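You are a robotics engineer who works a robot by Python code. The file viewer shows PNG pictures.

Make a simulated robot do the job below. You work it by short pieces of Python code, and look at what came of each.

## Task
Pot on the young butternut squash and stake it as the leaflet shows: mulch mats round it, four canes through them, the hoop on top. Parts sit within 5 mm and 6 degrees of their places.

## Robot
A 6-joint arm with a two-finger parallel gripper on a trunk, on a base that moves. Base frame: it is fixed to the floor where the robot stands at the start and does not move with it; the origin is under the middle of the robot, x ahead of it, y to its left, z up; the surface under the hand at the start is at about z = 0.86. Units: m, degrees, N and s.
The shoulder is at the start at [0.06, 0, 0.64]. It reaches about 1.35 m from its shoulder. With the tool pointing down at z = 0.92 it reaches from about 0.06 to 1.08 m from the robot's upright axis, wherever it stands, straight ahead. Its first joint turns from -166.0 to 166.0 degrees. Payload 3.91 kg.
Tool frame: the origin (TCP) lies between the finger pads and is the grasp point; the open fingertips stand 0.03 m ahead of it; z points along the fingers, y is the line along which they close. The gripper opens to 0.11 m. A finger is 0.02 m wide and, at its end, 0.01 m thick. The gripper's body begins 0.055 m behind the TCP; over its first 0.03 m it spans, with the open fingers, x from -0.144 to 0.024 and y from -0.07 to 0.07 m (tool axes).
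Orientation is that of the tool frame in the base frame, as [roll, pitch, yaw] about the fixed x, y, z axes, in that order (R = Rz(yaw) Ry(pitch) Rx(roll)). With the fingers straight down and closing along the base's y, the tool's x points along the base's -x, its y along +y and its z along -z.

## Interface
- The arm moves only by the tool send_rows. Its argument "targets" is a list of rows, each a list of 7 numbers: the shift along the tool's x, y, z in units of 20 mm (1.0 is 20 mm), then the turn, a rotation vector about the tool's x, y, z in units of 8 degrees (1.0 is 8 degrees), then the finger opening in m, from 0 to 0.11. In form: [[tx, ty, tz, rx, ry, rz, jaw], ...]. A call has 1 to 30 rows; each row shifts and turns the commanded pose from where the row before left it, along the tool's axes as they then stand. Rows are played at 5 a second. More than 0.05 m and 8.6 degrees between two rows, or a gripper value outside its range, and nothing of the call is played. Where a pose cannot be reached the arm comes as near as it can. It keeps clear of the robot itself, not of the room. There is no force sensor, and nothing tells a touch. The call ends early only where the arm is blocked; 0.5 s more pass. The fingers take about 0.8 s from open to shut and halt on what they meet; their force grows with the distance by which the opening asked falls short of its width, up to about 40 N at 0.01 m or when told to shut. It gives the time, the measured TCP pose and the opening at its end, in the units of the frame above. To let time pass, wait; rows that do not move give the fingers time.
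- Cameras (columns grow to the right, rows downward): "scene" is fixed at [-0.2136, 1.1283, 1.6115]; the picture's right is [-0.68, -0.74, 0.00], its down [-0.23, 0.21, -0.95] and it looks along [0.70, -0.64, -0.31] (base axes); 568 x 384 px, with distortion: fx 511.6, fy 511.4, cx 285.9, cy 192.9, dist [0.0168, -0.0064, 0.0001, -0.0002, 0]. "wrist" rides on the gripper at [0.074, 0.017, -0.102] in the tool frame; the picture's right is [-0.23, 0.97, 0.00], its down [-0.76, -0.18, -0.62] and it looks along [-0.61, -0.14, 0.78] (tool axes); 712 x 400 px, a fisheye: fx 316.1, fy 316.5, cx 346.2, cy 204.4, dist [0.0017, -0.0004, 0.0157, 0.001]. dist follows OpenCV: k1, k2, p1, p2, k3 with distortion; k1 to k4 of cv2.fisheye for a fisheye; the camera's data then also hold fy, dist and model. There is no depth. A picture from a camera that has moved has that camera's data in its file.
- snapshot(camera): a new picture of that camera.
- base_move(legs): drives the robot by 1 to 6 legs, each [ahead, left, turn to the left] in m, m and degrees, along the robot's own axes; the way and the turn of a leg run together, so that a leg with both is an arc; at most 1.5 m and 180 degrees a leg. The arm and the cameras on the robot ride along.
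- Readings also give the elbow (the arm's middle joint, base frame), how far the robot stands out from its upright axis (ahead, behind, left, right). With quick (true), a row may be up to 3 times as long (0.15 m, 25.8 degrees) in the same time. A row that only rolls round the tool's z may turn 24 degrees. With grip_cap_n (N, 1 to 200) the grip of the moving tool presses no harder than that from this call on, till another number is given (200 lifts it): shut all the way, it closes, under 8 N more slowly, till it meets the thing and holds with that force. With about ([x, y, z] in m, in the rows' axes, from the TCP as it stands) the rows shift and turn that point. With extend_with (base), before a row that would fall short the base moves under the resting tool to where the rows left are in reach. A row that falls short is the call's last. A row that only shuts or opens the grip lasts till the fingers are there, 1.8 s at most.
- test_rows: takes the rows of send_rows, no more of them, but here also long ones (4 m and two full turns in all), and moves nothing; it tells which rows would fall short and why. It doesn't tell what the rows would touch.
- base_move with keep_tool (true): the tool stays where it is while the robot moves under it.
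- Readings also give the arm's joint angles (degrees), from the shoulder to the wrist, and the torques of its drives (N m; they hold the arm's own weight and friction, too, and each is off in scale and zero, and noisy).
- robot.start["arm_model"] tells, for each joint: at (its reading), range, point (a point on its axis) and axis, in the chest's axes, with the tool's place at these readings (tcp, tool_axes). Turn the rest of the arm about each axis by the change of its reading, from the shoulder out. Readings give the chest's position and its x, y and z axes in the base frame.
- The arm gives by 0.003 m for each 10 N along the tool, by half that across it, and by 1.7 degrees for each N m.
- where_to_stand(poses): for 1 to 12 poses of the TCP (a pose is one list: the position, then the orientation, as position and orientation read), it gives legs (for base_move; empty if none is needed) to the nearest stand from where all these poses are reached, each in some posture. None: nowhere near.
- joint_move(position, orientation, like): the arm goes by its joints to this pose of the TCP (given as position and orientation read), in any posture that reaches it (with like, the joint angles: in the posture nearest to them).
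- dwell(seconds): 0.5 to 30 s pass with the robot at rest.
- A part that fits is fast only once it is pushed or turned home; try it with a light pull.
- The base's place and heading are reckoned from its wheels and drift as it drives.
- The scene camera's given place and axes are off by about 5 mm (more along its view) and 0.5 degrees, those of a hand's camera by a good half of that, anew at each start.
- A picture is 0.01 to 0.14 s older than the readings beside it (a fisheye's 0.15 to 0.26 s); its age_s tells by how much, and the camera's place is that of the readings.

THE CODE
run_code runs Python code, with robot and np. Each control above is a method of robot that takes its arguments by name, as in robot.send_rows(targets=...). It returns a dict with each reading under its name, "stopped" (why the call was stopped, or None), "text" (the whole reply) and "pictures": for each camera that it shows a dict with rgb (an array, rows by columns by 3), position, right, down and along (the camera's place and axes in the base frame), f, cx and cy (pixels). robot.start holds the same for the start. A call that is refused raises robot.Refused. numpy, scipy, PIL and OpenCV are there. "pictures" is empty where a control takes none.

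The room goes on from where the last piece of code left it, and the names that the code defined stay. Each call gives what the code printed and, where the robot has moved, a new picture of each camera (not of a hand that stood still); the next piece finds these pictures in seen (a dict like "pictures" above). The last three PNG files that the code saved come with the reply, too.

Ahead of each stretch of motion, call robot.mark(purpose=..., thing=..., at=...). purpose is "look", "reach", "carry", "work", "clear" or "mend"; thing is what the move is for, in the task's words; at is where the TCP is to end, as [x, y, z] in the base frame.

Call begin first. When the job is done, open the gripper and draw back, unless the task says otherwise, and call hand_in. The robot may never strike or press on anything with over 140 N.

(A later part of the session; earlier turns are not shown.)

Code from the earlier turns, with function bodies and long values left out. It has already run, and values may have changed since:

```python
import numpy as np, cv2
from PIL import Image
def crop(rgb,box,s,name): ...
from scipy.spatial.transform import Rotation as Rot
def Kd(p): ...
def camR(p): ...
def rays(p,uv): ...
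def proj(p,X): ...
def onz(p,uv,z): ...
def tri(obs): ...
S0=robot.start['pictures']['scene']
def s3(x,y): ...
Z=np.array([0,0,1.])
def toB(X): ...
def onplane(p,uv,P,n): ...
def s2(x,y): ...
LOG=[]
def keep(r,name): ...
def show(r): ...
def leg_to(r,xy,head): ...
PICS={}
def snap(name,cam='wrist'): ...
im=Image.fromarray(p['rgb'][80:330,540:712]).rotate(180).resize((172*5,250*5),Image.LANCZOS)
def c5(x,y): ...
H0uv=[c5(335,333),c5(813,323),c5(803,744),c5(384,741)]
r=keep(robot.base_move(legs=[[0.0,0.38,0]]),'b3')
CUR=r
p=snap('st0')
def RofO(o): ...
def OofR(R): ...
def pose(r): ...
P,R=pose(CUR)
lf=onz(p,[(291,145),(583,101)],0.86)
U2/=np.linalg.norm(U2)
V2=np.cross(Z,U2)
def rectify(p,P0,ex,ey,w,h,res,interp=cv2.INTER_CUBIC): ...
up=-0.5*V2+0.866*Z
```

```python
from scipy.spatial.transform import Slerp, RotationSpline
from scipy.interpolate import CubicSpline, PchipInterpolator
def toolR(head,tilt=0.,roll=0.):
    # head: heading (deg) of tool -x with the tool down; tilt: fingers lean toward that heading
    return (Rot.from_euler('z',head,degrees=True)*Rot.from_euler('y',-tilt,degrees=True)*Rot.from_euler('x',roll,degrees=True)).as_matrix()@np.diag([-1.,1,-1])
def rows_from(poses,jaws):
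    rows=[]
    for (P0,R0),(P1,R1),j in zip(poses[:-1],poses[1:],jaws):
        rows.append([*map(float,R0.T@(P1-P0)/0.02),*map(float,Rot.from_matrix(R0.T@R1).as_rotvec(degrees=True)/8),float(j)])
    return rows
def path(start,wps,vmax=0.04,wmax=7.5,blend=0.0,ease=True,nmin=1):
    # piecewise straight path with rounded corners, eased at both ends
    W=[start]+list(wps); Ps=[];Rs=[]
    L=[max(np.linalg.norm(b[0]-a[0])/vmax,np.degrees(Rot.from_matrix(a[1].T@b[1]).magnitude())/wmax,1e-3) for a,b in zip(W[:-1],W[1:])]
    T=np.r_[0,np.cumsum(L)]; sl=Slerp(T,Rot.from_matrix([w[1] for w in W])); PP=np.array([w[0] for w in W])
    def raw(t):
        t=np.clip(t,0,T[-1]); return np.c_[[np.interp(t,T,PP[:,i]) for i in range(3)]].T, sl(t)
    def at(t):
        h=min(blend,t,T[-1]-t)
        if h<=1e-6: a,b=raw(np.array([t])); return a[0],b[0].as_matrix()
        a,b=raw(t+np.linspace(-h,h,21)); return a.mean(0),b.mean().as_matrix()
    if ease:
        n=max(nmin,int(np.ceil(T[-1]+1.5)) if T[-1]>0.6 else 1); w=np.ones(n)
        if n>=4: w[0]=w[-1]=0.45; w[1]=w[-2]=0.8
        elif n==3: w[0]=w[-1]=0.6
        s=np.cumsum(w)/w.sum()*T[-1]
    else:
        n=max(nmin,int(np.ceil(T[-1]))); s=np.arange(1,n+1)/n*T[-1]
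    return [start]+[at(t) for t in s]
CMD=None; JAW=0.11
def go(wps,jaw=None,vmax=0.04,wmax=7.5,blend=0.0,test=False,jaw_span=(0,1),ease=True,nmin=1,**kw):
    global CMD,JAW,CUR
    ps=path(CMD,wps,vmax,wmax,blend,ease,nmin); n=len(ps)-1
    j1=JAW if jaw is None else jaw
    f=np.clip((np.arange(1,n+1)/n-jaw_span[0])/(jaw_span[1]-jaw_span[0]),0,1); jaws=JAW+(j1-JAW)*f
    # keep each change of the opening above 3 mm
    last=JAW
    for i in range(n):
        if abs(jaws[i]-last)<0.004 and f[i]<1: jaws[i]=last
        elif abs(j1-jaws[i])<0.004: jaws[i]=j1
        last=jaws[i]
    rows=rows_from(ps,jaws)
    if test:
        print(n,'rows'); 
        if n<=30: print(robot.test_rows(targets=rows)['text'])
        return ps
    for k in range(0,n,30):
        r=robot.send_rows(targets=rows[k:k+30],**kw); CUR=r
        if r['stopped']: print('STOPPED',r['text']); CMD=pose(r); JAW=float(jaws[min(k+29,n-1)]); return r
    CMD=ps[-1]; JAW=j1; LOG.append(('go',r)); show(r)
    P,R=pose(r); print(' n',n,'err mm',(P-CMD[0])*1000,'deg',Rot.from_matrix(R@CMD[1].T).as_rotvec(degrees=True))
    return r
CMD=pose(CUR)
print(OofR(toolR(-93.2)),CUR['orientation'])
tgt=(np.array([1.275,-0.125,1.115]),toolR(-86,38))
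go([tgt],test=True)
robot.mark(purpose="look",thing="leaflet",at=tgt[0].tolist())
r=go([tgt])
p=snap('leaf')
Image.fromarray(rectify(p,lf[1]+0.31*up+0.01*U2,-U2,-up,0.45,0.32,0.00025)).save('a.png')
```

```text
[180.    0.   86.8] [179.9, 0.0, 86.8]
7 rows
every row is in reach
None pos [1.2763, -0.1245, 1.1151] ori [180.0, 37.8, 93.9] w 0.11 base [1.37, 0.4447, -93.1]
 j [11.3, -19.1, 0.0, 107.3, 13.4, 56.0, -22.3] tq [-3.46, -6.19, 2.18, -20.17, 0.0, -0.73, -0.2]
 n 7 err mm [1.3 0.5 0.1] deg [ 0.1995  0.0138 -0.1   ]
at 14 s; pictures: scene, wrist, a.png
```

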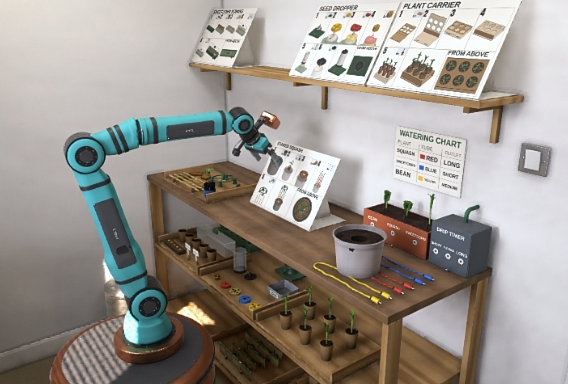

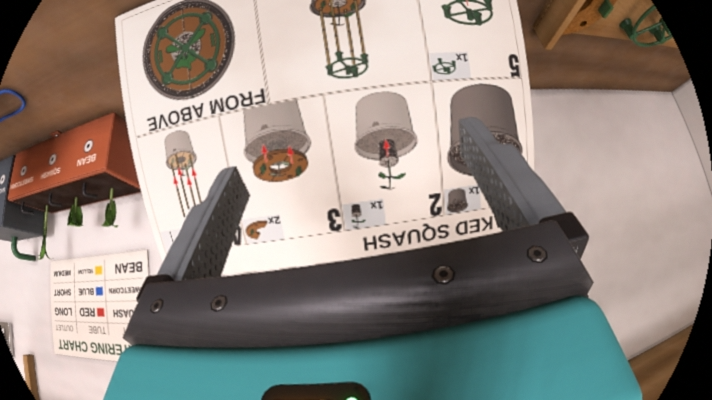

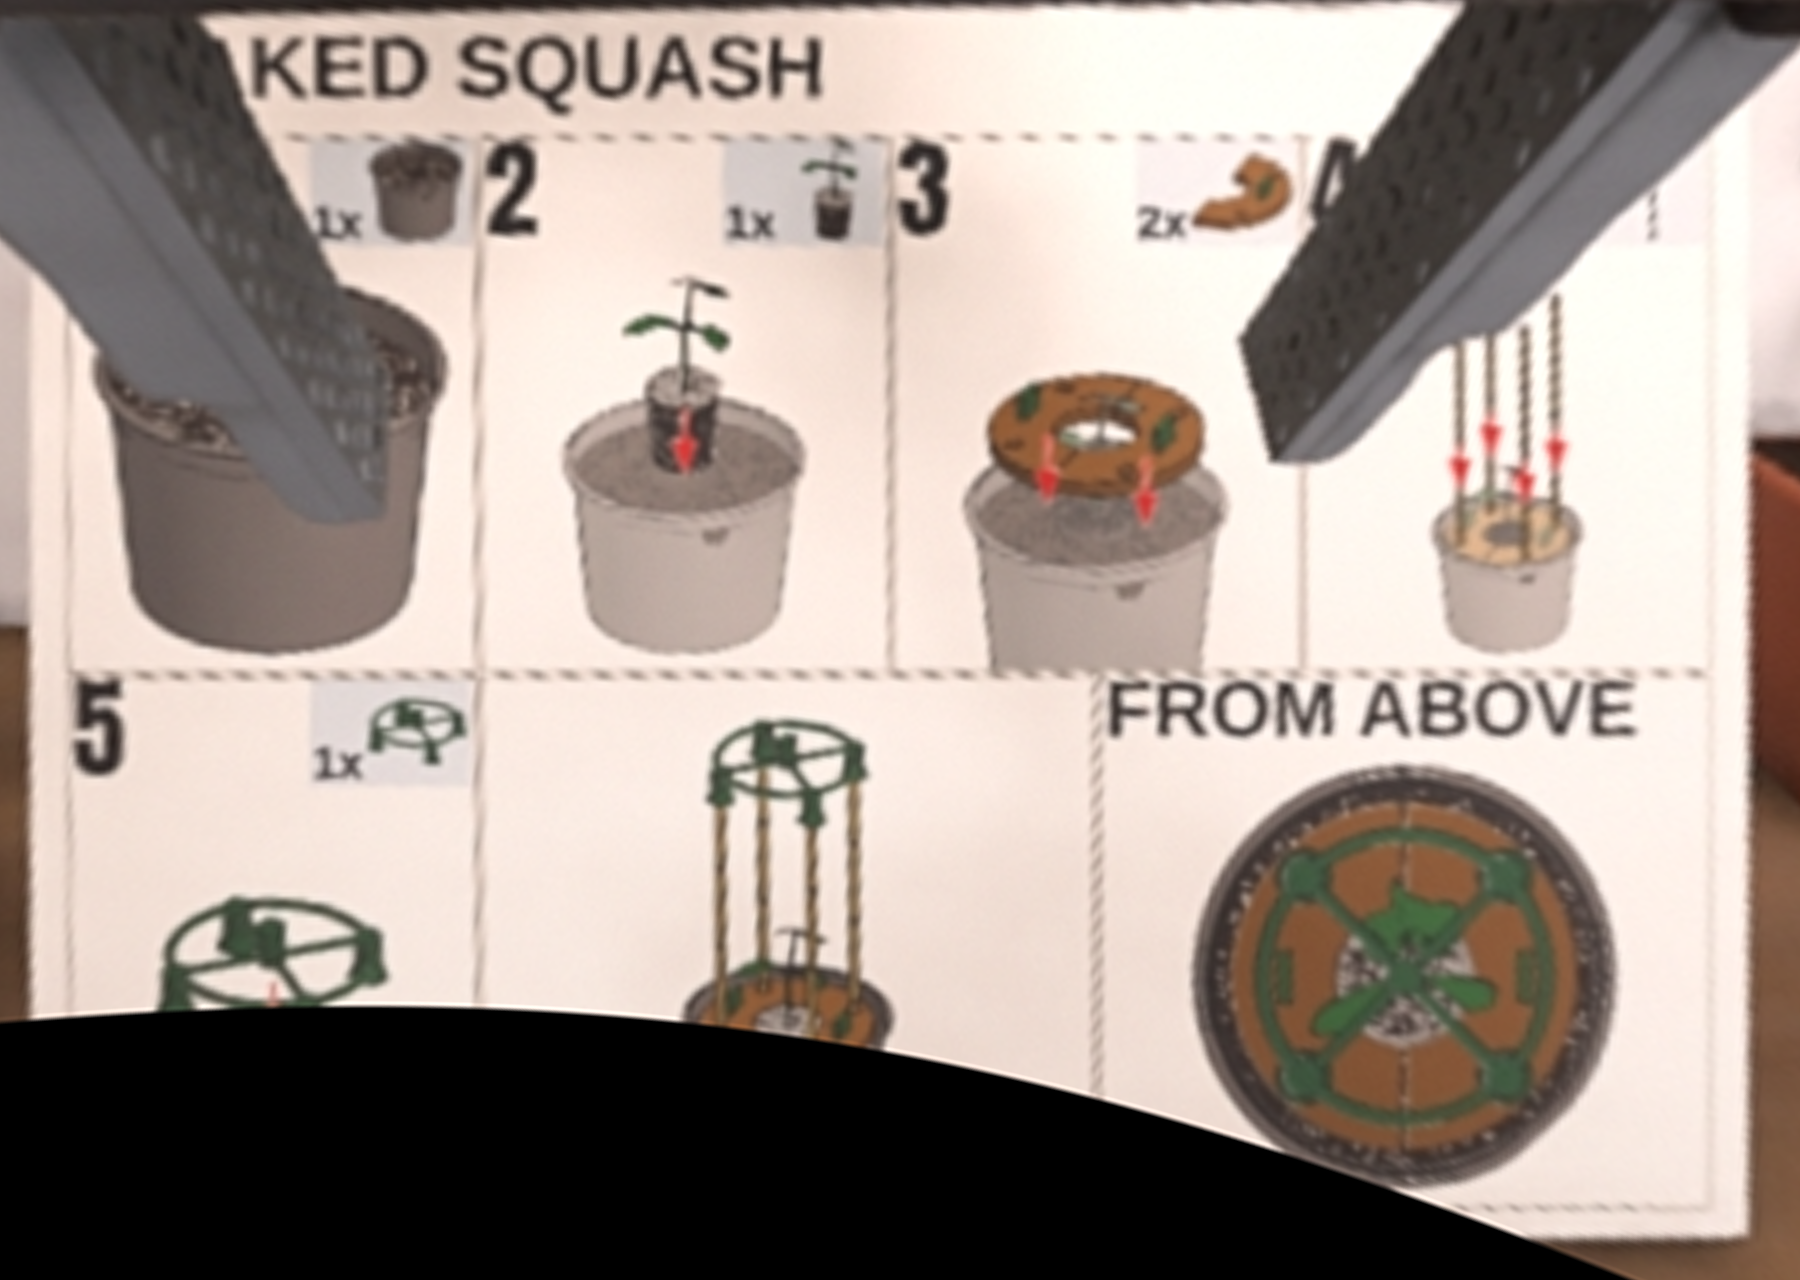

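```python
tgt=(np.array([1.73,-0.09,1.12]),toolR(-78,0))
go([tgt],test=True)
robot.mark(purpose="reach",thing="young butternut squash",at=tgt[0].tolist())
r=go([tgt])
p=snap('tray0')
crop(p['rgb'],(100,0,612,290),3.4,'a.png')
```

```text
13 rows
every row is in reach
None pos [1.731, -0.0883, 1.1204] ori [-179.6, -0.1, 102.1] w 0.11 base [1.37, 0.4447, -93.1]
 j [-40.8, 0.7, 0.0, 84.1, -0.3, 95.2, 25.6] tq [-3.32, -24.43, 1.83, -19.02, -0.23, 0.12, -0.32]
 n 13 err mm [1.  1.7 0.4] deg [0.0143 0.4121 0.1003]
at 18 s; pictures: scene, wrist, a.png
```

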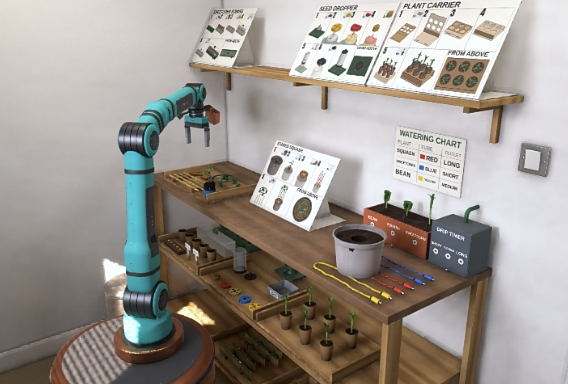

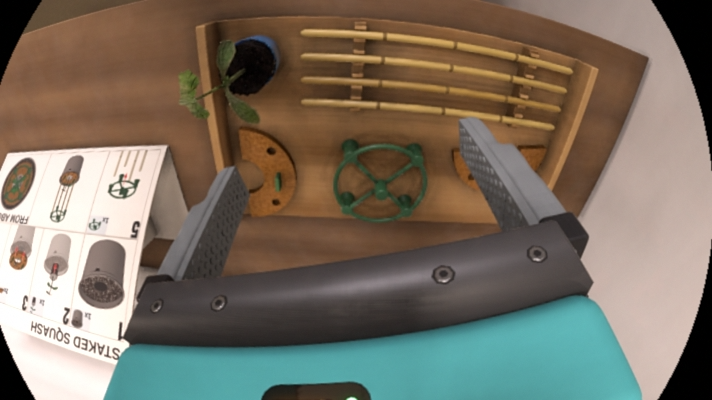

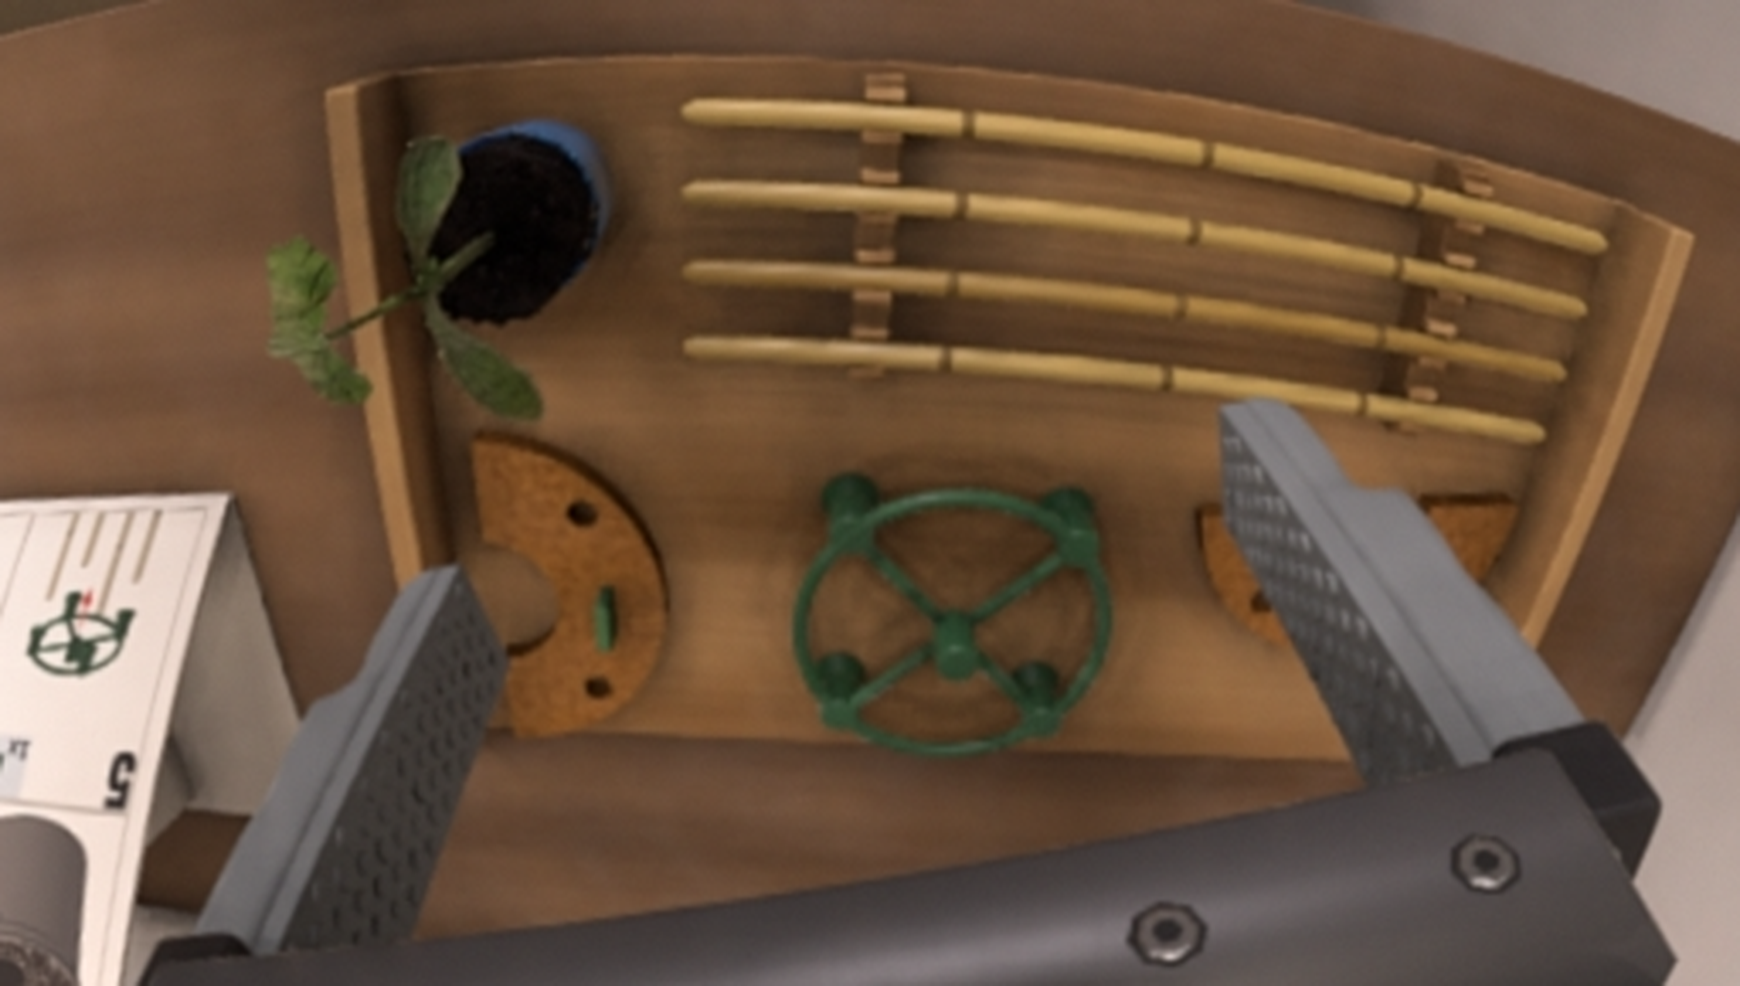

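```python
p=PICS['tray0']
def cc(x,y,x0=100,y0=0,s=3.4): return (x0+(x+.5)/s-.5,y0+(y+.5)/s-.5)
print('corner',onz(p,[(648,57),(167,145.5)],0.86))
print('tray front',onz(p,[cc(400,73),cc(1618,200),cc(500,733),cc(1350,758)],0.866))
for z in (0.88,0.89): print(z,'canes',onz(p,[cc(*q) for q in [(682,112),(1607,243),(682,192),(1587,310),(682,271),(1565,373),(684,347),(1545,435)]],z))
print('mat1',onz(p,[cc(582,512),cc(598,687),cc(476,440)],0.874))
print('hoop',onz(p,[cc(850,500),cc(1068,512),cc(1037,680),cc(840,675)],0.866))
Image.fromarray(rectify(p,np.array([1.58,-0.37,0.87]),np.array([1.,0,0]),np.array([0,1.,0]),0.55,0.37,0.00033)[::-1]).save('a.png')
im=p['rgb'][20:140,165:295].astype(float); im=(255*(im/255)**0.55).astype(np.uint8)
Image.fromarray(im).resize((130*9,120*9),Image.LANCZOS).save('b.png')
ss=np.mean([robot.snapshot(camera='scene')['pictures']['scene']['rgb'].astype(float) for _ in range(6)],0)
crop((255*(ss/255)**0.7).astype(np.uint8),(190,160,250,205),20,'c.png')
```

```text
corner [[ 2.1723 -0.0319  0.86  ]
 [ 1.4701 -0.1895  0.86  ]]
tray front [[ 1.5857 -0.0319  0.866 ]
 [ 2.0247 -0.0609  0.866 ]
 [ 1.5712 -0.3157  0.866 ]
 [ 1.9718 -0.3387  0.866 ]]
0.88 canes [[ 1.6816 -0.0547  0.88  ]
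 [ 2.0128 -0.076   0.88  ]
 [ 1.6798 -0.0809  0.88  ]
 [ 2.0112 -0.1034  0.88  ]
 [ 1.6778 -0.1077  0.88  ]
 [ 2.0087 -0.1302  0.88  ]
 [ 1.6764 -0.1347  0.88  ]
 [ 2.0077 -0.1574  0.88  ]]
0.89 canes [[ 1.6831 -0.0534  0.89  ]
 [ 2.0046 -0.0741  0.89  ]
 [ 1.6813 -0.0789  0.89  ]
 [ 2.0031 -0.1007  0.89  ]
 [ 1.6794 -0.1049  0.89  ]
 [ 2.0007 -0.1267  0.89  ]
 [ 1.678  -0.1311  0.89  ]
 [ 1.9996 -0.1531  0.89  ]]
mat1 [[ 1.6306 -0.2003  0.874 ]
 [ 1.6243 -0.2838  0.874 ]
 [ 1.5944 -0.1678  0.874 ]]
hoop [[ 1.7312 -0.2027  0.866 ]
 [ 1.8145 -0.208   0.866 ]
 [ 1.8096 -0.2892  0.866 ]
 [ 1.726  -0.2853  0.866 ]]
at 18 s; pictures: a.png, b.png, c.png
```

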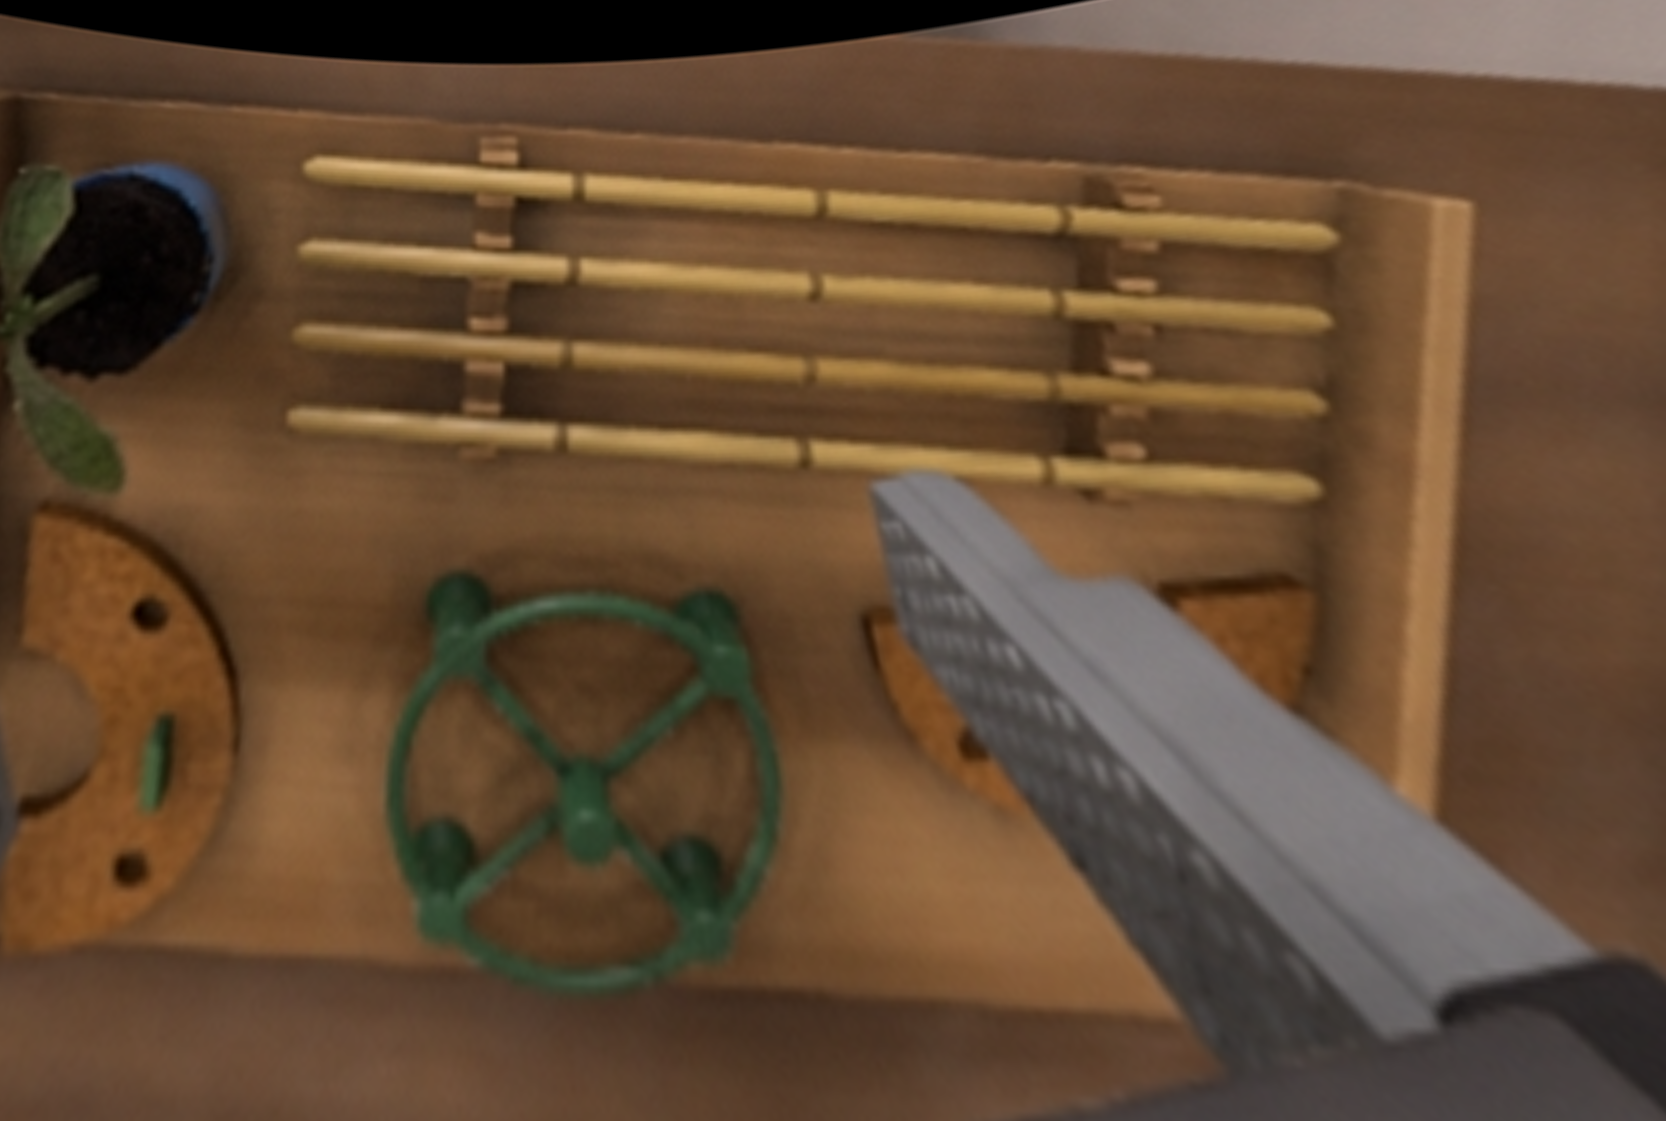

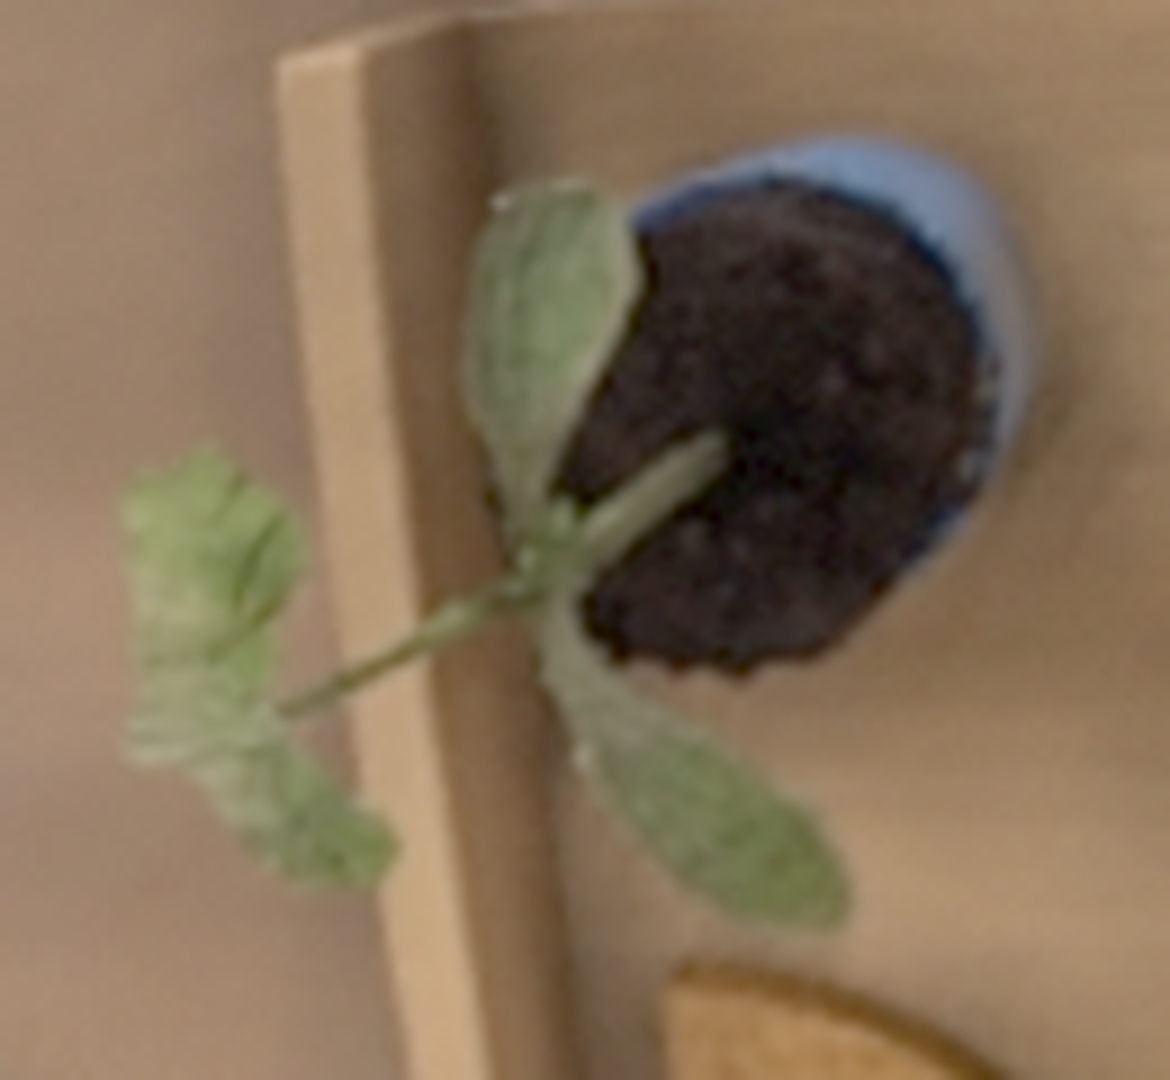

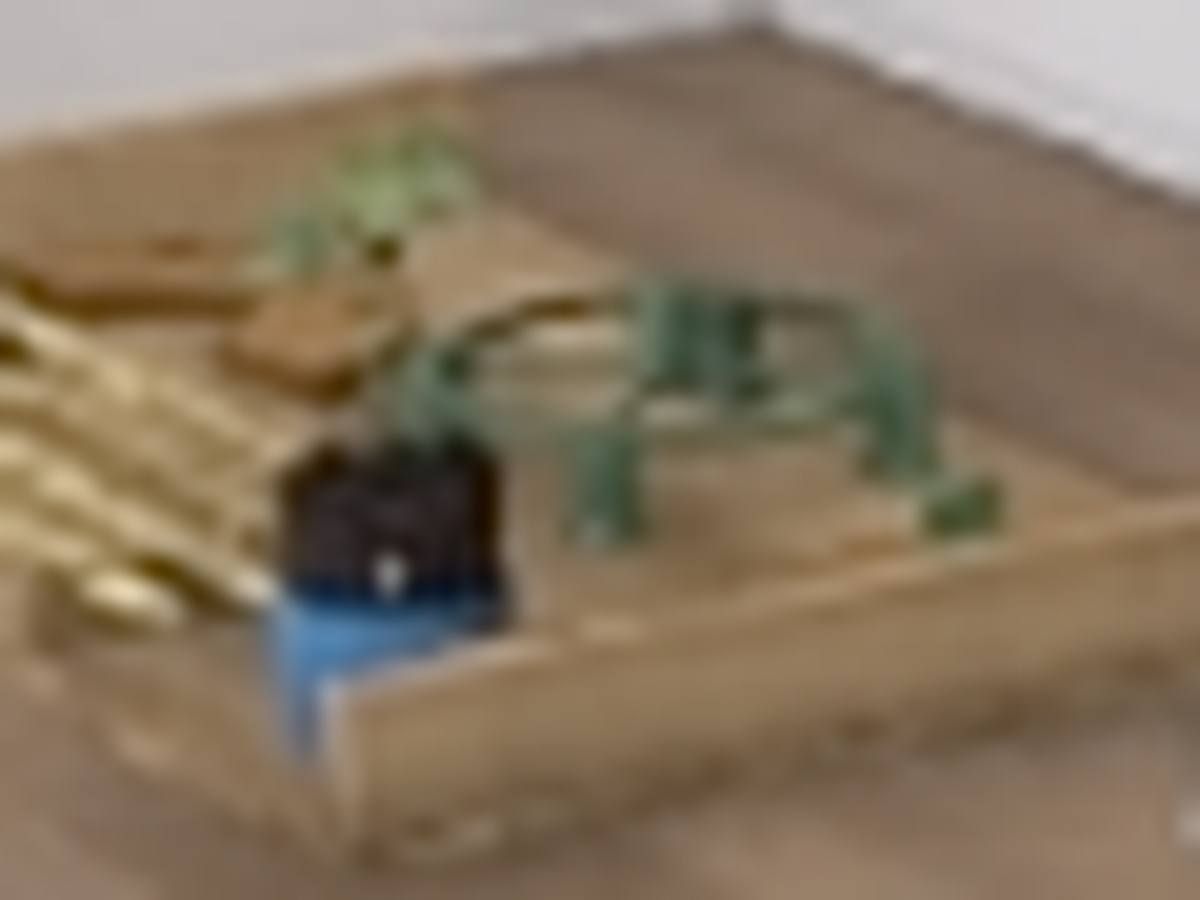

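```python
from scipy.optimize import least_squares
p=PICS['tray0']; pl=PICS['leaf']; ps=PICS['st0']
crop(pl['rgb'],(500,0,712,120),7,'a.png')
crop(ps['rgb'],(560,0,712,200),6,'b.png')
print(tri([(p,(167,145.5)),(ps,(583,101))]))
# scene camera into this stand's frame
A_true=np.array([[2.1907,-0.0906],[1.494,-0.2211],[1.0666,-0.1712]]); A_od=np.array([[2.169,-0.032],[1.473,-0.189],[1.052,-0.159]])
def fit2(A,B):
    a=A-A.mean(0);b=B-B.mean(0); th=np.arctan2((a[:,0]*b[:,1]-a[:,1]*b[:,0]).sum(),(a*b).sum())
    Rm=np.array([[np.cos(th),-np.sin(th)],[np.sin(th),np.cos(th)]]); t=B.mean(0)-Rm@A.mean(0); return th,Rm,t
th,Rm,t=fit2(A_true,A_od); print(np.degrees(th),t,A_true@Rm.T+t-A_od)
R3=np.eye(3);R3[:2,:2]=Rm
def scn(q):
    q=dict(q); q['position']=R3@S0['position']+np.r_[t,0]
    for k in('right','down','along'): q[k]=R3@S0[k]
    return q
S1=scn(S0)
def cb(x,y): return cc(x,y,165,20,9)
def cs(x,y): return cc(x,y,190,160,20)
print('plug top',tri([(p,cb(705,455)),(S1,cs(388,470))]))
print('cup top',tri([(p,cb(770,385)),(S1,cs(388,580))]))
print('leaf top',tri([(p,cb(240,720)),(S1,cs(400,150))]))
print('knob top',tri([(p,cc(957,657)),(S1,cs(672,290))]))
print('tab1',tri([(p,cc(602,625)),(S1,cs(960,490))]))
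print('tray corner',tri([(p,cc(342,92)),(S1,cs(340,690))]))
```

```text
(array([ 1.4726, -0.1882,  0.8637]), [0.0004, 0.0004])
2.3305412809929478 [-0.0243 -0.0302] [[-0.0008  0.0003]
 [ 0.0044 -0.0014]
 [-0.0037  0.0011]]
plug top (array([ 1.6318, -0.0785,  0.9323]), [0.0007, 0.0007])
cup top (array([ 1.6318, -0.077 ,  0.9064]), [0.0007, 0.0007])
leaf top (array([ 1.615 , -0.0763,  1.0118]), [0.0017, 0.0017])
knob top (array([ 1.7688, -0.2432,  0.9129]), [0.0013, 0.0013])
tab1 (array([ 1.637 , -0.2378,  0.8944]), [0.0002, 0.0002])
tray corner (array([ 1.5809, -0.0321,  0.9024]), [0.0004, 0.0004])
at 18 s; pictures: a.png, b.png
```

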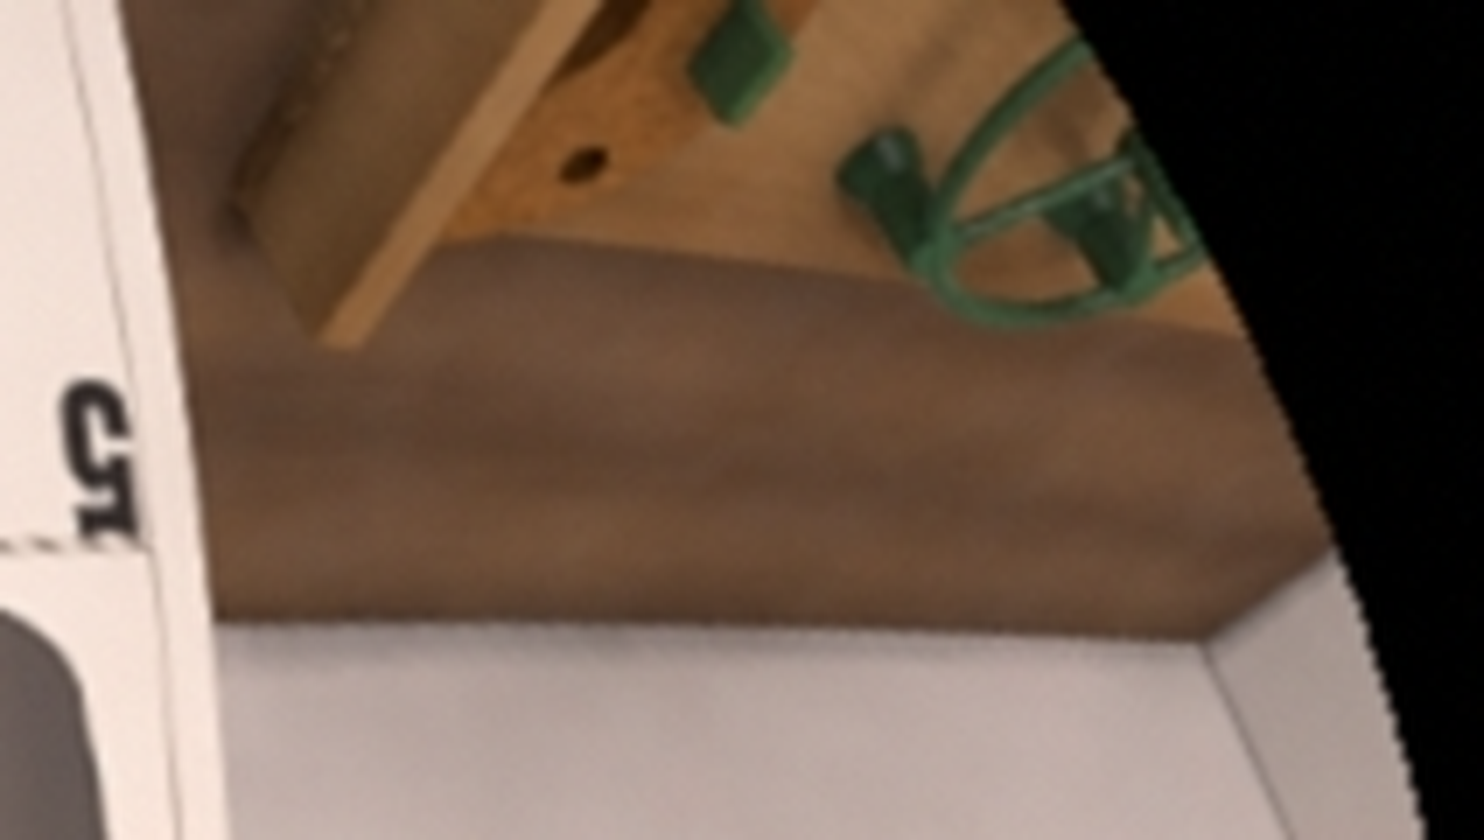

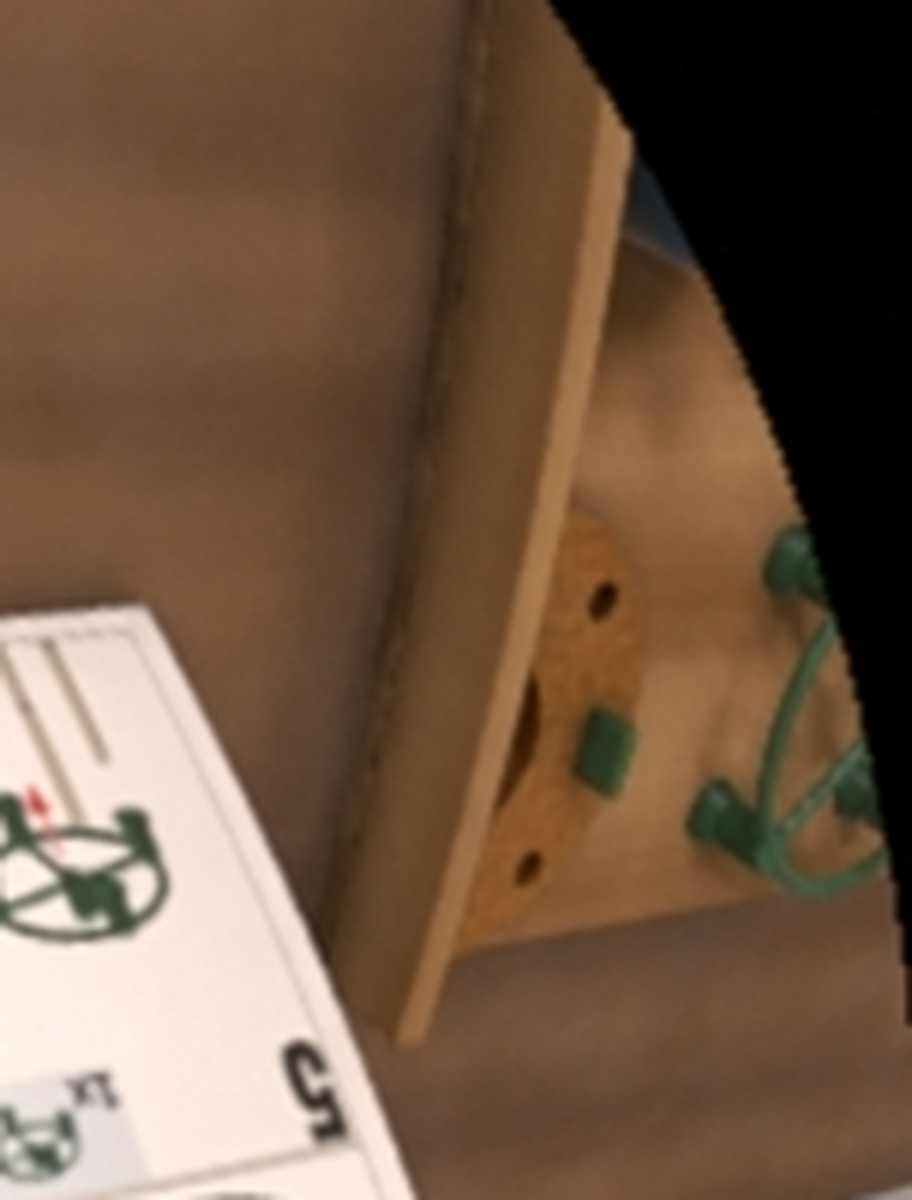

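```python
p=PICS['tray0']
for z in (0.965,0.975,0.985):
    q=onz(p,[cb(555,555),cb(545,180),cb(840,920)],z); d=q[1:]-q[0]; print(z,q[0],np.degrees(np.arctan2(d[:,1],d[:,0])),np.linalg.norm(d,axis=1))
Rp=toolR(-165,40); G=np.array([1.632,-0.078,0.922])
pre=(G-0.115*Rp[:,2],Rp); print(pre[0])
go([pre],test=True)
robot.mark(purpose="reach",thing="young butternut squash",at=(G-0.02*Rp[:,2]).tolist())
r=go([pre],jaw=0.078)
p=snap('plant1')
im=(255*(p['rgb']/255.)**0.7).astype(np.uint8)
crop(im,(170,20,530,290),4,'a.png')
```

```text
0.965 [ 1.626  -0.0797  0.965 ] [ 82.3315 -60.5789] [0.0372 0.0472]
0.975 [ 1.6301 -0.0771  0.975 ] [ 82.3315 -60.5789] [0.0358 0.0454]
0.985 [ 1.6342 -0.0744  0.985 ] [ 82.3315 -60.5789] [0.0343 0.0435]
[ 1.7034 -0.0589  1.0101]
15 rows
every row is in reach
None pos [1.7034, -0.0564, 1.0108] ori [-179.8, 40.1, 15.2] w 0.0783 base [1.37, 0.4447, -93.1]
 j [-51.9, 2.2, 0.0, 99.0, -33.2, 101.5, 123.5] tq [-3.29, -25.95, 1.92, -17.74, -0.82, 0.89, -0.34]
 n 15 err mm [-0.0018  2.4679  0.7049] deg [0.1218 0.1364 0.0713]
at 21 s; pictures: scene, wrist, a.png
```

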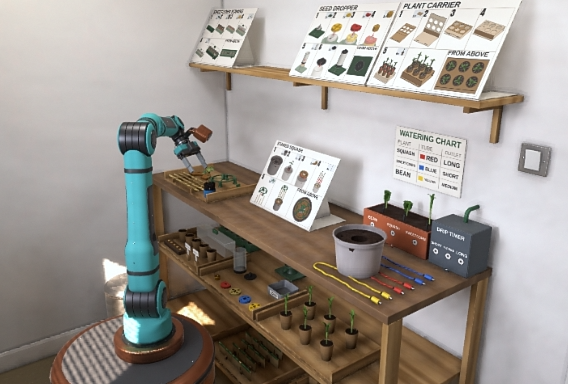

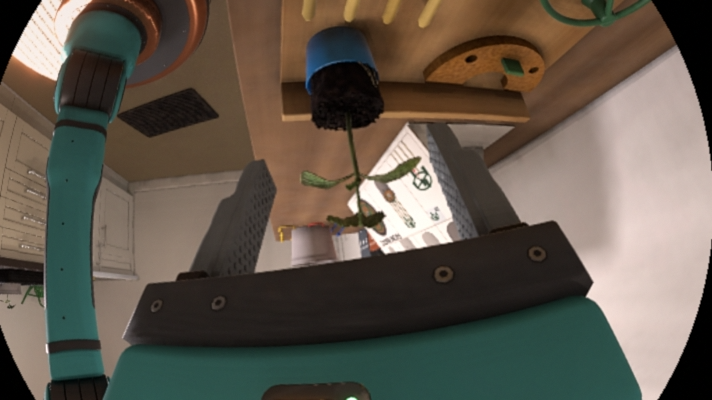

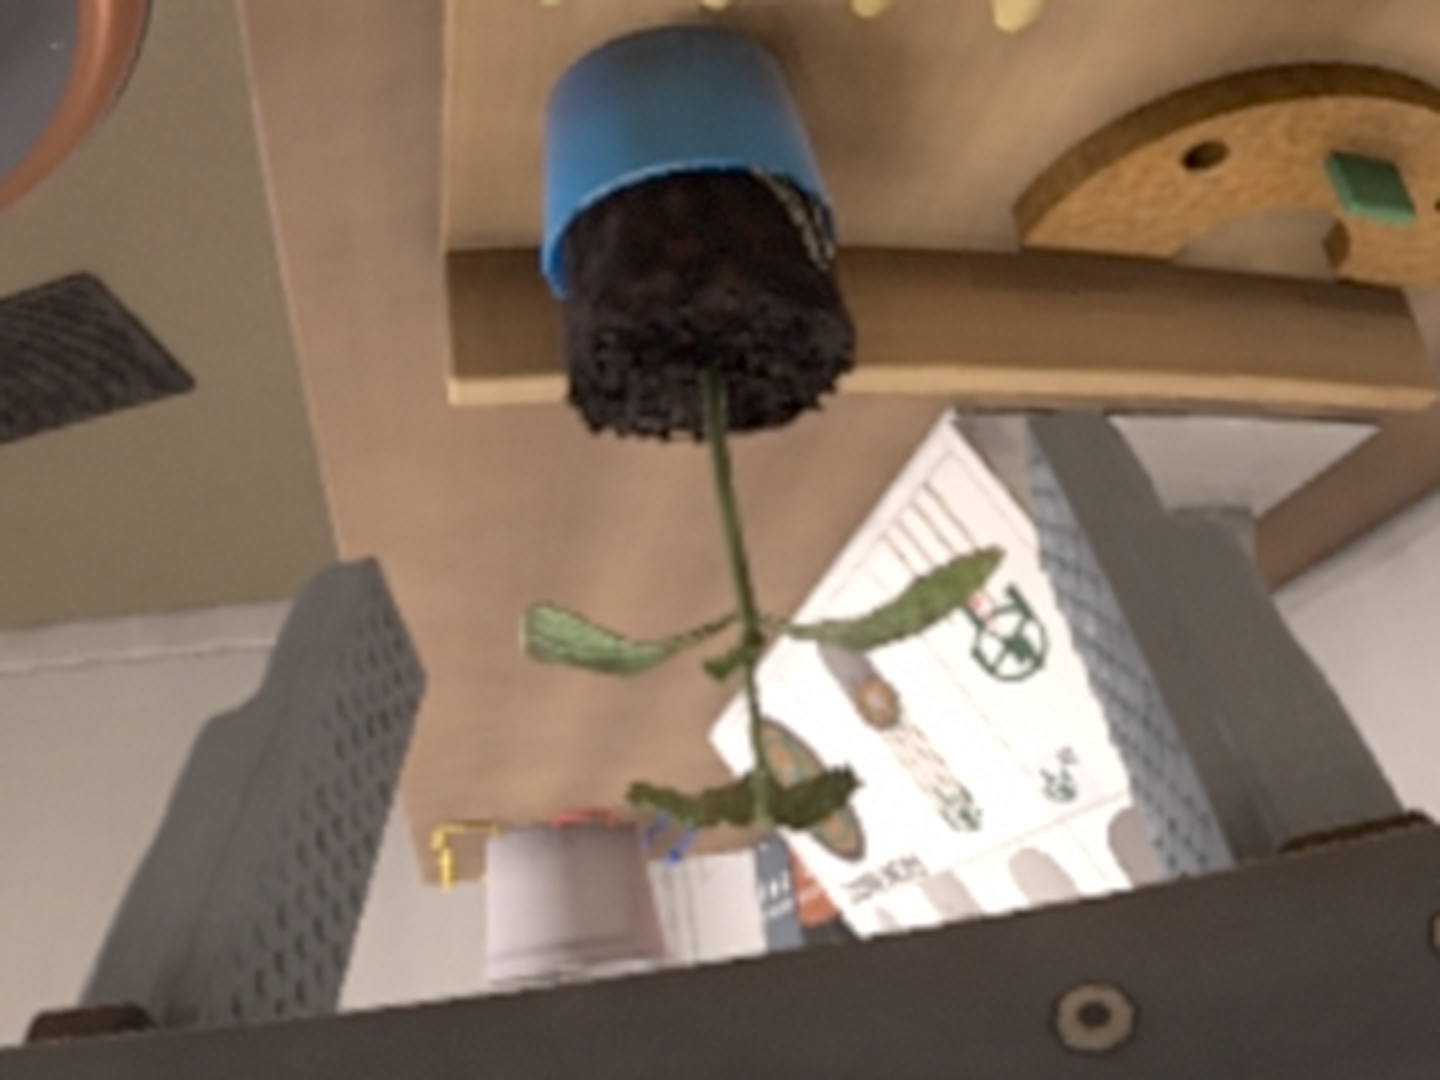

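```python
p1=PICS['plant1']
def c4(x,y): return cc(x,y,170,20,4)
print('stem base',tri([(PICS['tray0'],cb(712,448)),(p1,c4(710,372))]))
print('node',tri([(PICS['tray0'],cb(550,570)),(p1,c4(748,622))]))
print('cotA',tri([(PICS['tray0'],cb(545,180)),(p1,c4(523,630))]))
print('cotB',tri([(PICS['tray0'],cb(840,920)),(p1,c4(1003,553))]))
print('top',tri([(PICS['tray0'],cb(270,715)),(p1,c4(762,822))]))
print('mat hole',tri([(PICS['tray0'],cc(582,512)),(p1,c4(1205,157)),(PICS['st0'],cc(602,600,560,0,6))]))
for k,q in PICS.items():
    print(k,q['r'].get('position'),q['r'].keys() if k=='pot0' else '')
P,R=pose(CUR); print(R.T@(p1['position']-P)); print(R.T@camR(p1))
print(seen['wrist']['position'],p1['position'])
# nominal mount
MR0=np.array([[-0.227,-0.7617,-0.6069],[0.9739,-0.1776,-0.1414],[0,-0.6231,0.7821]]);u,_,vt=np.linalg.svd(MR0);MR0=u@vt; MT0=np.array([0.074,0.017,-0.102])
def toolcam(MR,MT):
    q={k:p1[k] for k in('f','fy','cx','cy','dist','model')}; q.update(position=MT,right=MR[:,0],down=MR[:,1],along=MR[:,2]); return q
tc=toolcam(MR0,MT0)
for w in (0.11,0.0783): print(w,proj(tc,[[0.01,-w/2,0.03],[-0.01,-w/2,0.03],[0.01,w/2,0.03],[-0.01,w/2,0.03]]).ravel())
def gam(rgb,g=0.7): return (255*(rgb/255.)**g).astype(np.uint8)
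def tiles(items,name,s=8,half=30,g=0.8):
    out=[]
    for q,(x,y) in items:
        x0=int(round(x))-half;y0=int(round(y))-half
        im=cv2.copyMakeBorder(gam(q['rgb'],g),100,100,100,100,cv2.BORDER_CONSTANT)[y0+100:y0+100+2*half,x0+100:x0+100+2*half]
        im=cv2.resize(im,None,fx=s,fy=s,interpolation=cv2.INTER_CUBIC)
        for gx in range((x0//10+1)*10,x0+2*half,10):
            X=int((gx-x0+.5)*s); cv2.line(im,(X,0),(X,8),(255,255,0),1); cv2.putText(im,str(gx),(X-14,22),0,0.42,(255,255,0),1)
        for gy in range((y0//10+1)*10,y0+2*half,10):
            Y=int((gy-y0+.5)*s); cv2.line(im,(0,Y),(8,Y),(255,255,0),1); cv2.putText(im,str(gy),(10,Y+4),0,0.42,(255,255,0),1)
            for gx in range((x0//10+1)*10,x0+2*half,10): cv2.circle(im,(int((gx-x0+.5)*s),Y),1,(0,255,255),-1)
        out.append(cv2.copyMakeBorder(im,2,2,2,2,cv2.BORDER_CONSTANT))
    nc=min(len(out),3 if len(out)!=4 else 2)
    while len(out)%nc: out.append(np.zeros_like(out[0]))
    Image.fromarray(np.vstack([np.hstack(out[i:i+nc]) for i in range(0,len(out),nc)])).save(name)
tiles([(PICS['st0'],(240,180)),(PICS['st0'],(465,135)),(PICS['leaf'],(240,180)),(PICS['leaf'],(465,135))],'a.png',s=11)
```

```text
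stem base (array([ 1.6344, -0.0754,  0.9382]), [0.0016, 0.0016])
node (array([ 1.6328, -0.0748,  0.9833]), [0.0014, 0.0014])
cotA (array([ 1.6378, -0.0391,  0.9819]), [0.0016, 0.0016])
cotB (array([ 1.6549, -0.1115,  0.9835]), [0.0014, 0.0014])
top (array([ 1.6182, -0.075 ,  1.0139]), [0.0021, 0.0021])
mat hole (array([ 1.6291, -0.1956,  0.8829]), [0.004, 0.0039, 0.0023])
pot0 None dict_keys(['stopped', 'text', 'taken'])
st0 None 
leaf None 
tray0 None 
plant1 None 
[ 0.0729  0.0167 -0.1026]
[[-0.2268 -0.7614 -0.6073]
 [ 0.9739 -0.1787 -0.1398]
 [-0.0021 -0.6232  0.7821]]
[ 1.8254 -0.0409  1.0423] [ 1.8254 -0.0409  1.0423]
0.11 [236.11   163.3204 251.0312 194.1617 457.3904 117.436  459.1749 153.9278]
0.0783 [264.1338 156.2489 277.8994 188.4647 424.7925 122.7797 428.7081 159.2583]
at 21 s; pictures: a.png
```

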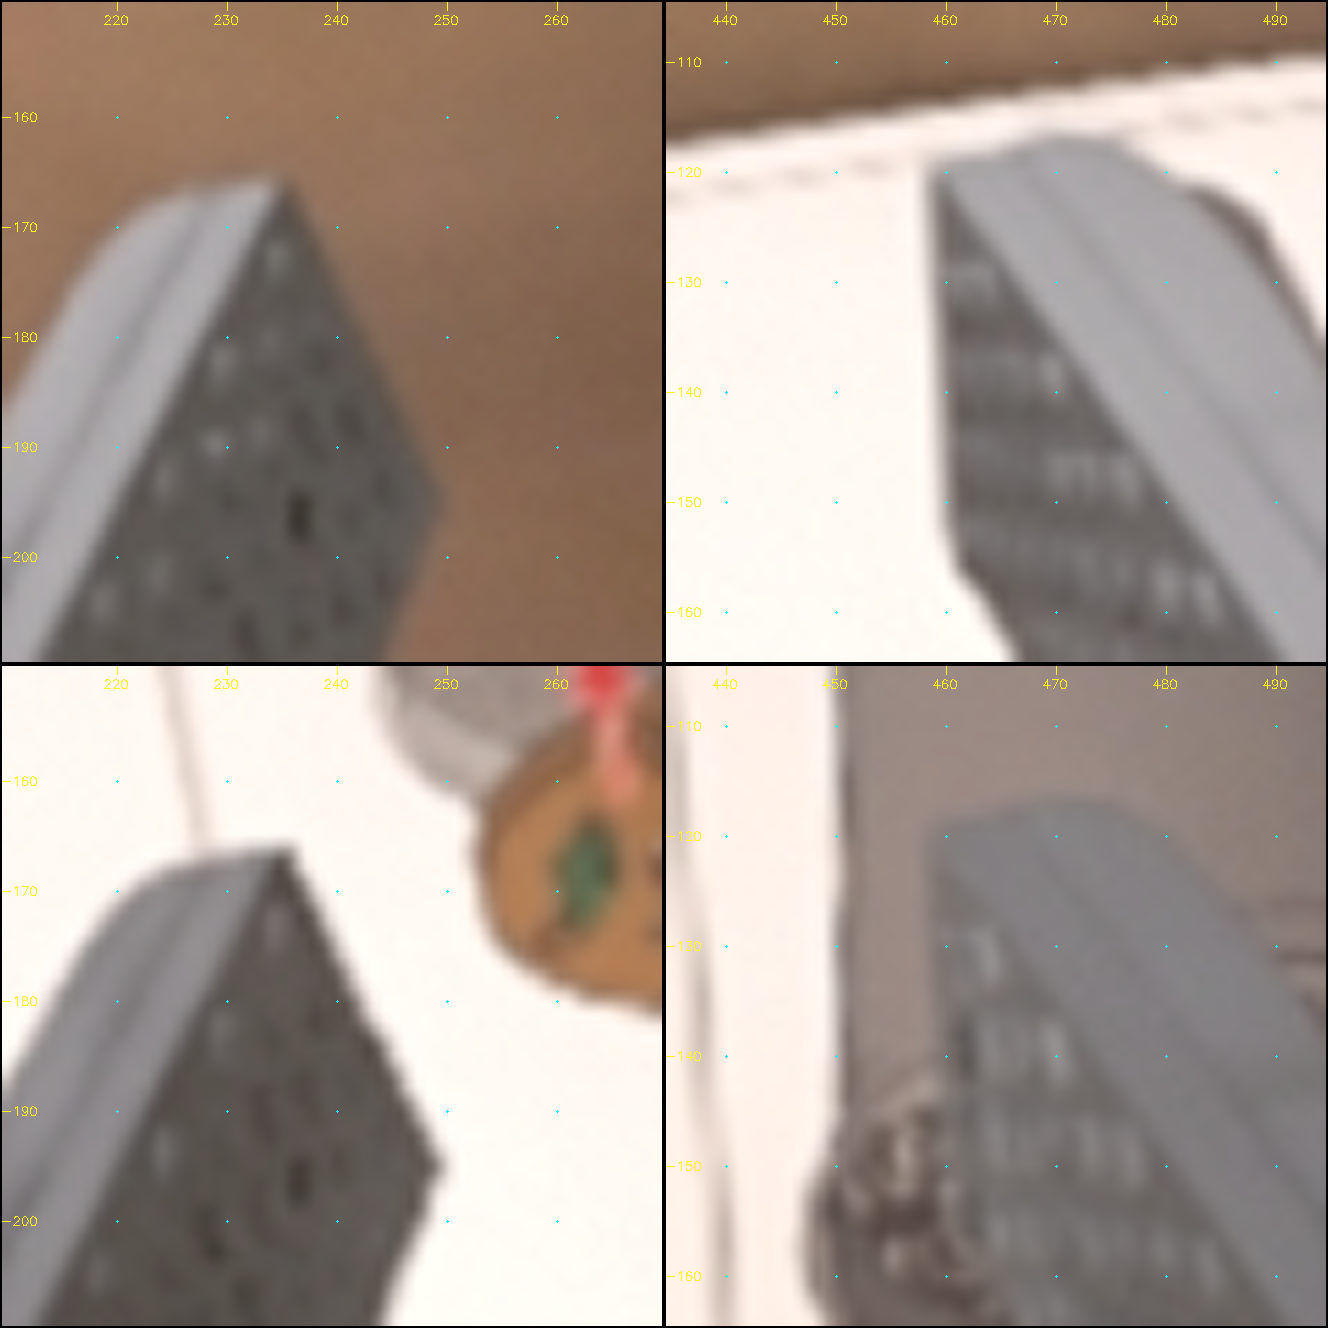

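```python
def circ(c,r,n=72,ax=(np.array([1.,0,0]),np.array([0,1.,0]))):
    a=np.linspace(0,2*np.pi,n); return np.array(c)+r*(np.outer(np.cos(a),ax[0])+np.outer(np.sin(a),ax[1]))
def overlay(q,box,s,curves=(),pts=(),g=0.7):
    x0,y0,x1,y1=box; im=cv2.resize(gam(q['rgb'],g)[y0:y1,x0:x1],None,fx=s,fy=s,interpolation=cv2.INTER_CUBIC)
    cols=[(255,255,0),(0,255,255),(255,0,255),(0,255,0),(255,80,80)]
    for i,c in enumerate(curves):
        uv=((proj(q,c)-[x0,y0]+.5)*s-.5); cv2.polylines(im,[(uv*16).astype(np.int32)],False,cols[i%5],1,cv2.LINE_AA,4)
    for X in pts:
        uv=((proj(q,[X])[0]-[x0,y0]+.5)*s-.5); cv2.drawMarker(im,(int(uv[0]),int(uv[1])),(255,0,0),cv2.MARKER_CROSS,12,1)
    return im
def save(ims,name):
    h=max(i.shape[0] for i in ims); Image.fromarray(np.hstack([cv2.copyMakeBorder(i,0,h-i.shape[0],0,4,cv2.BORDER_CONSTANT) for i in ims])).save(name)
c=[1.634,-0.0755]
cv_=[circ(c+[0.936],0.024),circ(c+[0.911],0.0265),circ(c+[0.871],0.024)]
save([overlay(p1,(290,15,400,145),8,cv_,g=0.5),overlay(PICS['tray0'],(205,20,300,110),8,cv_,g=0.5)],'a.png')
```

```text
at 21 s; pictures: a.png
```

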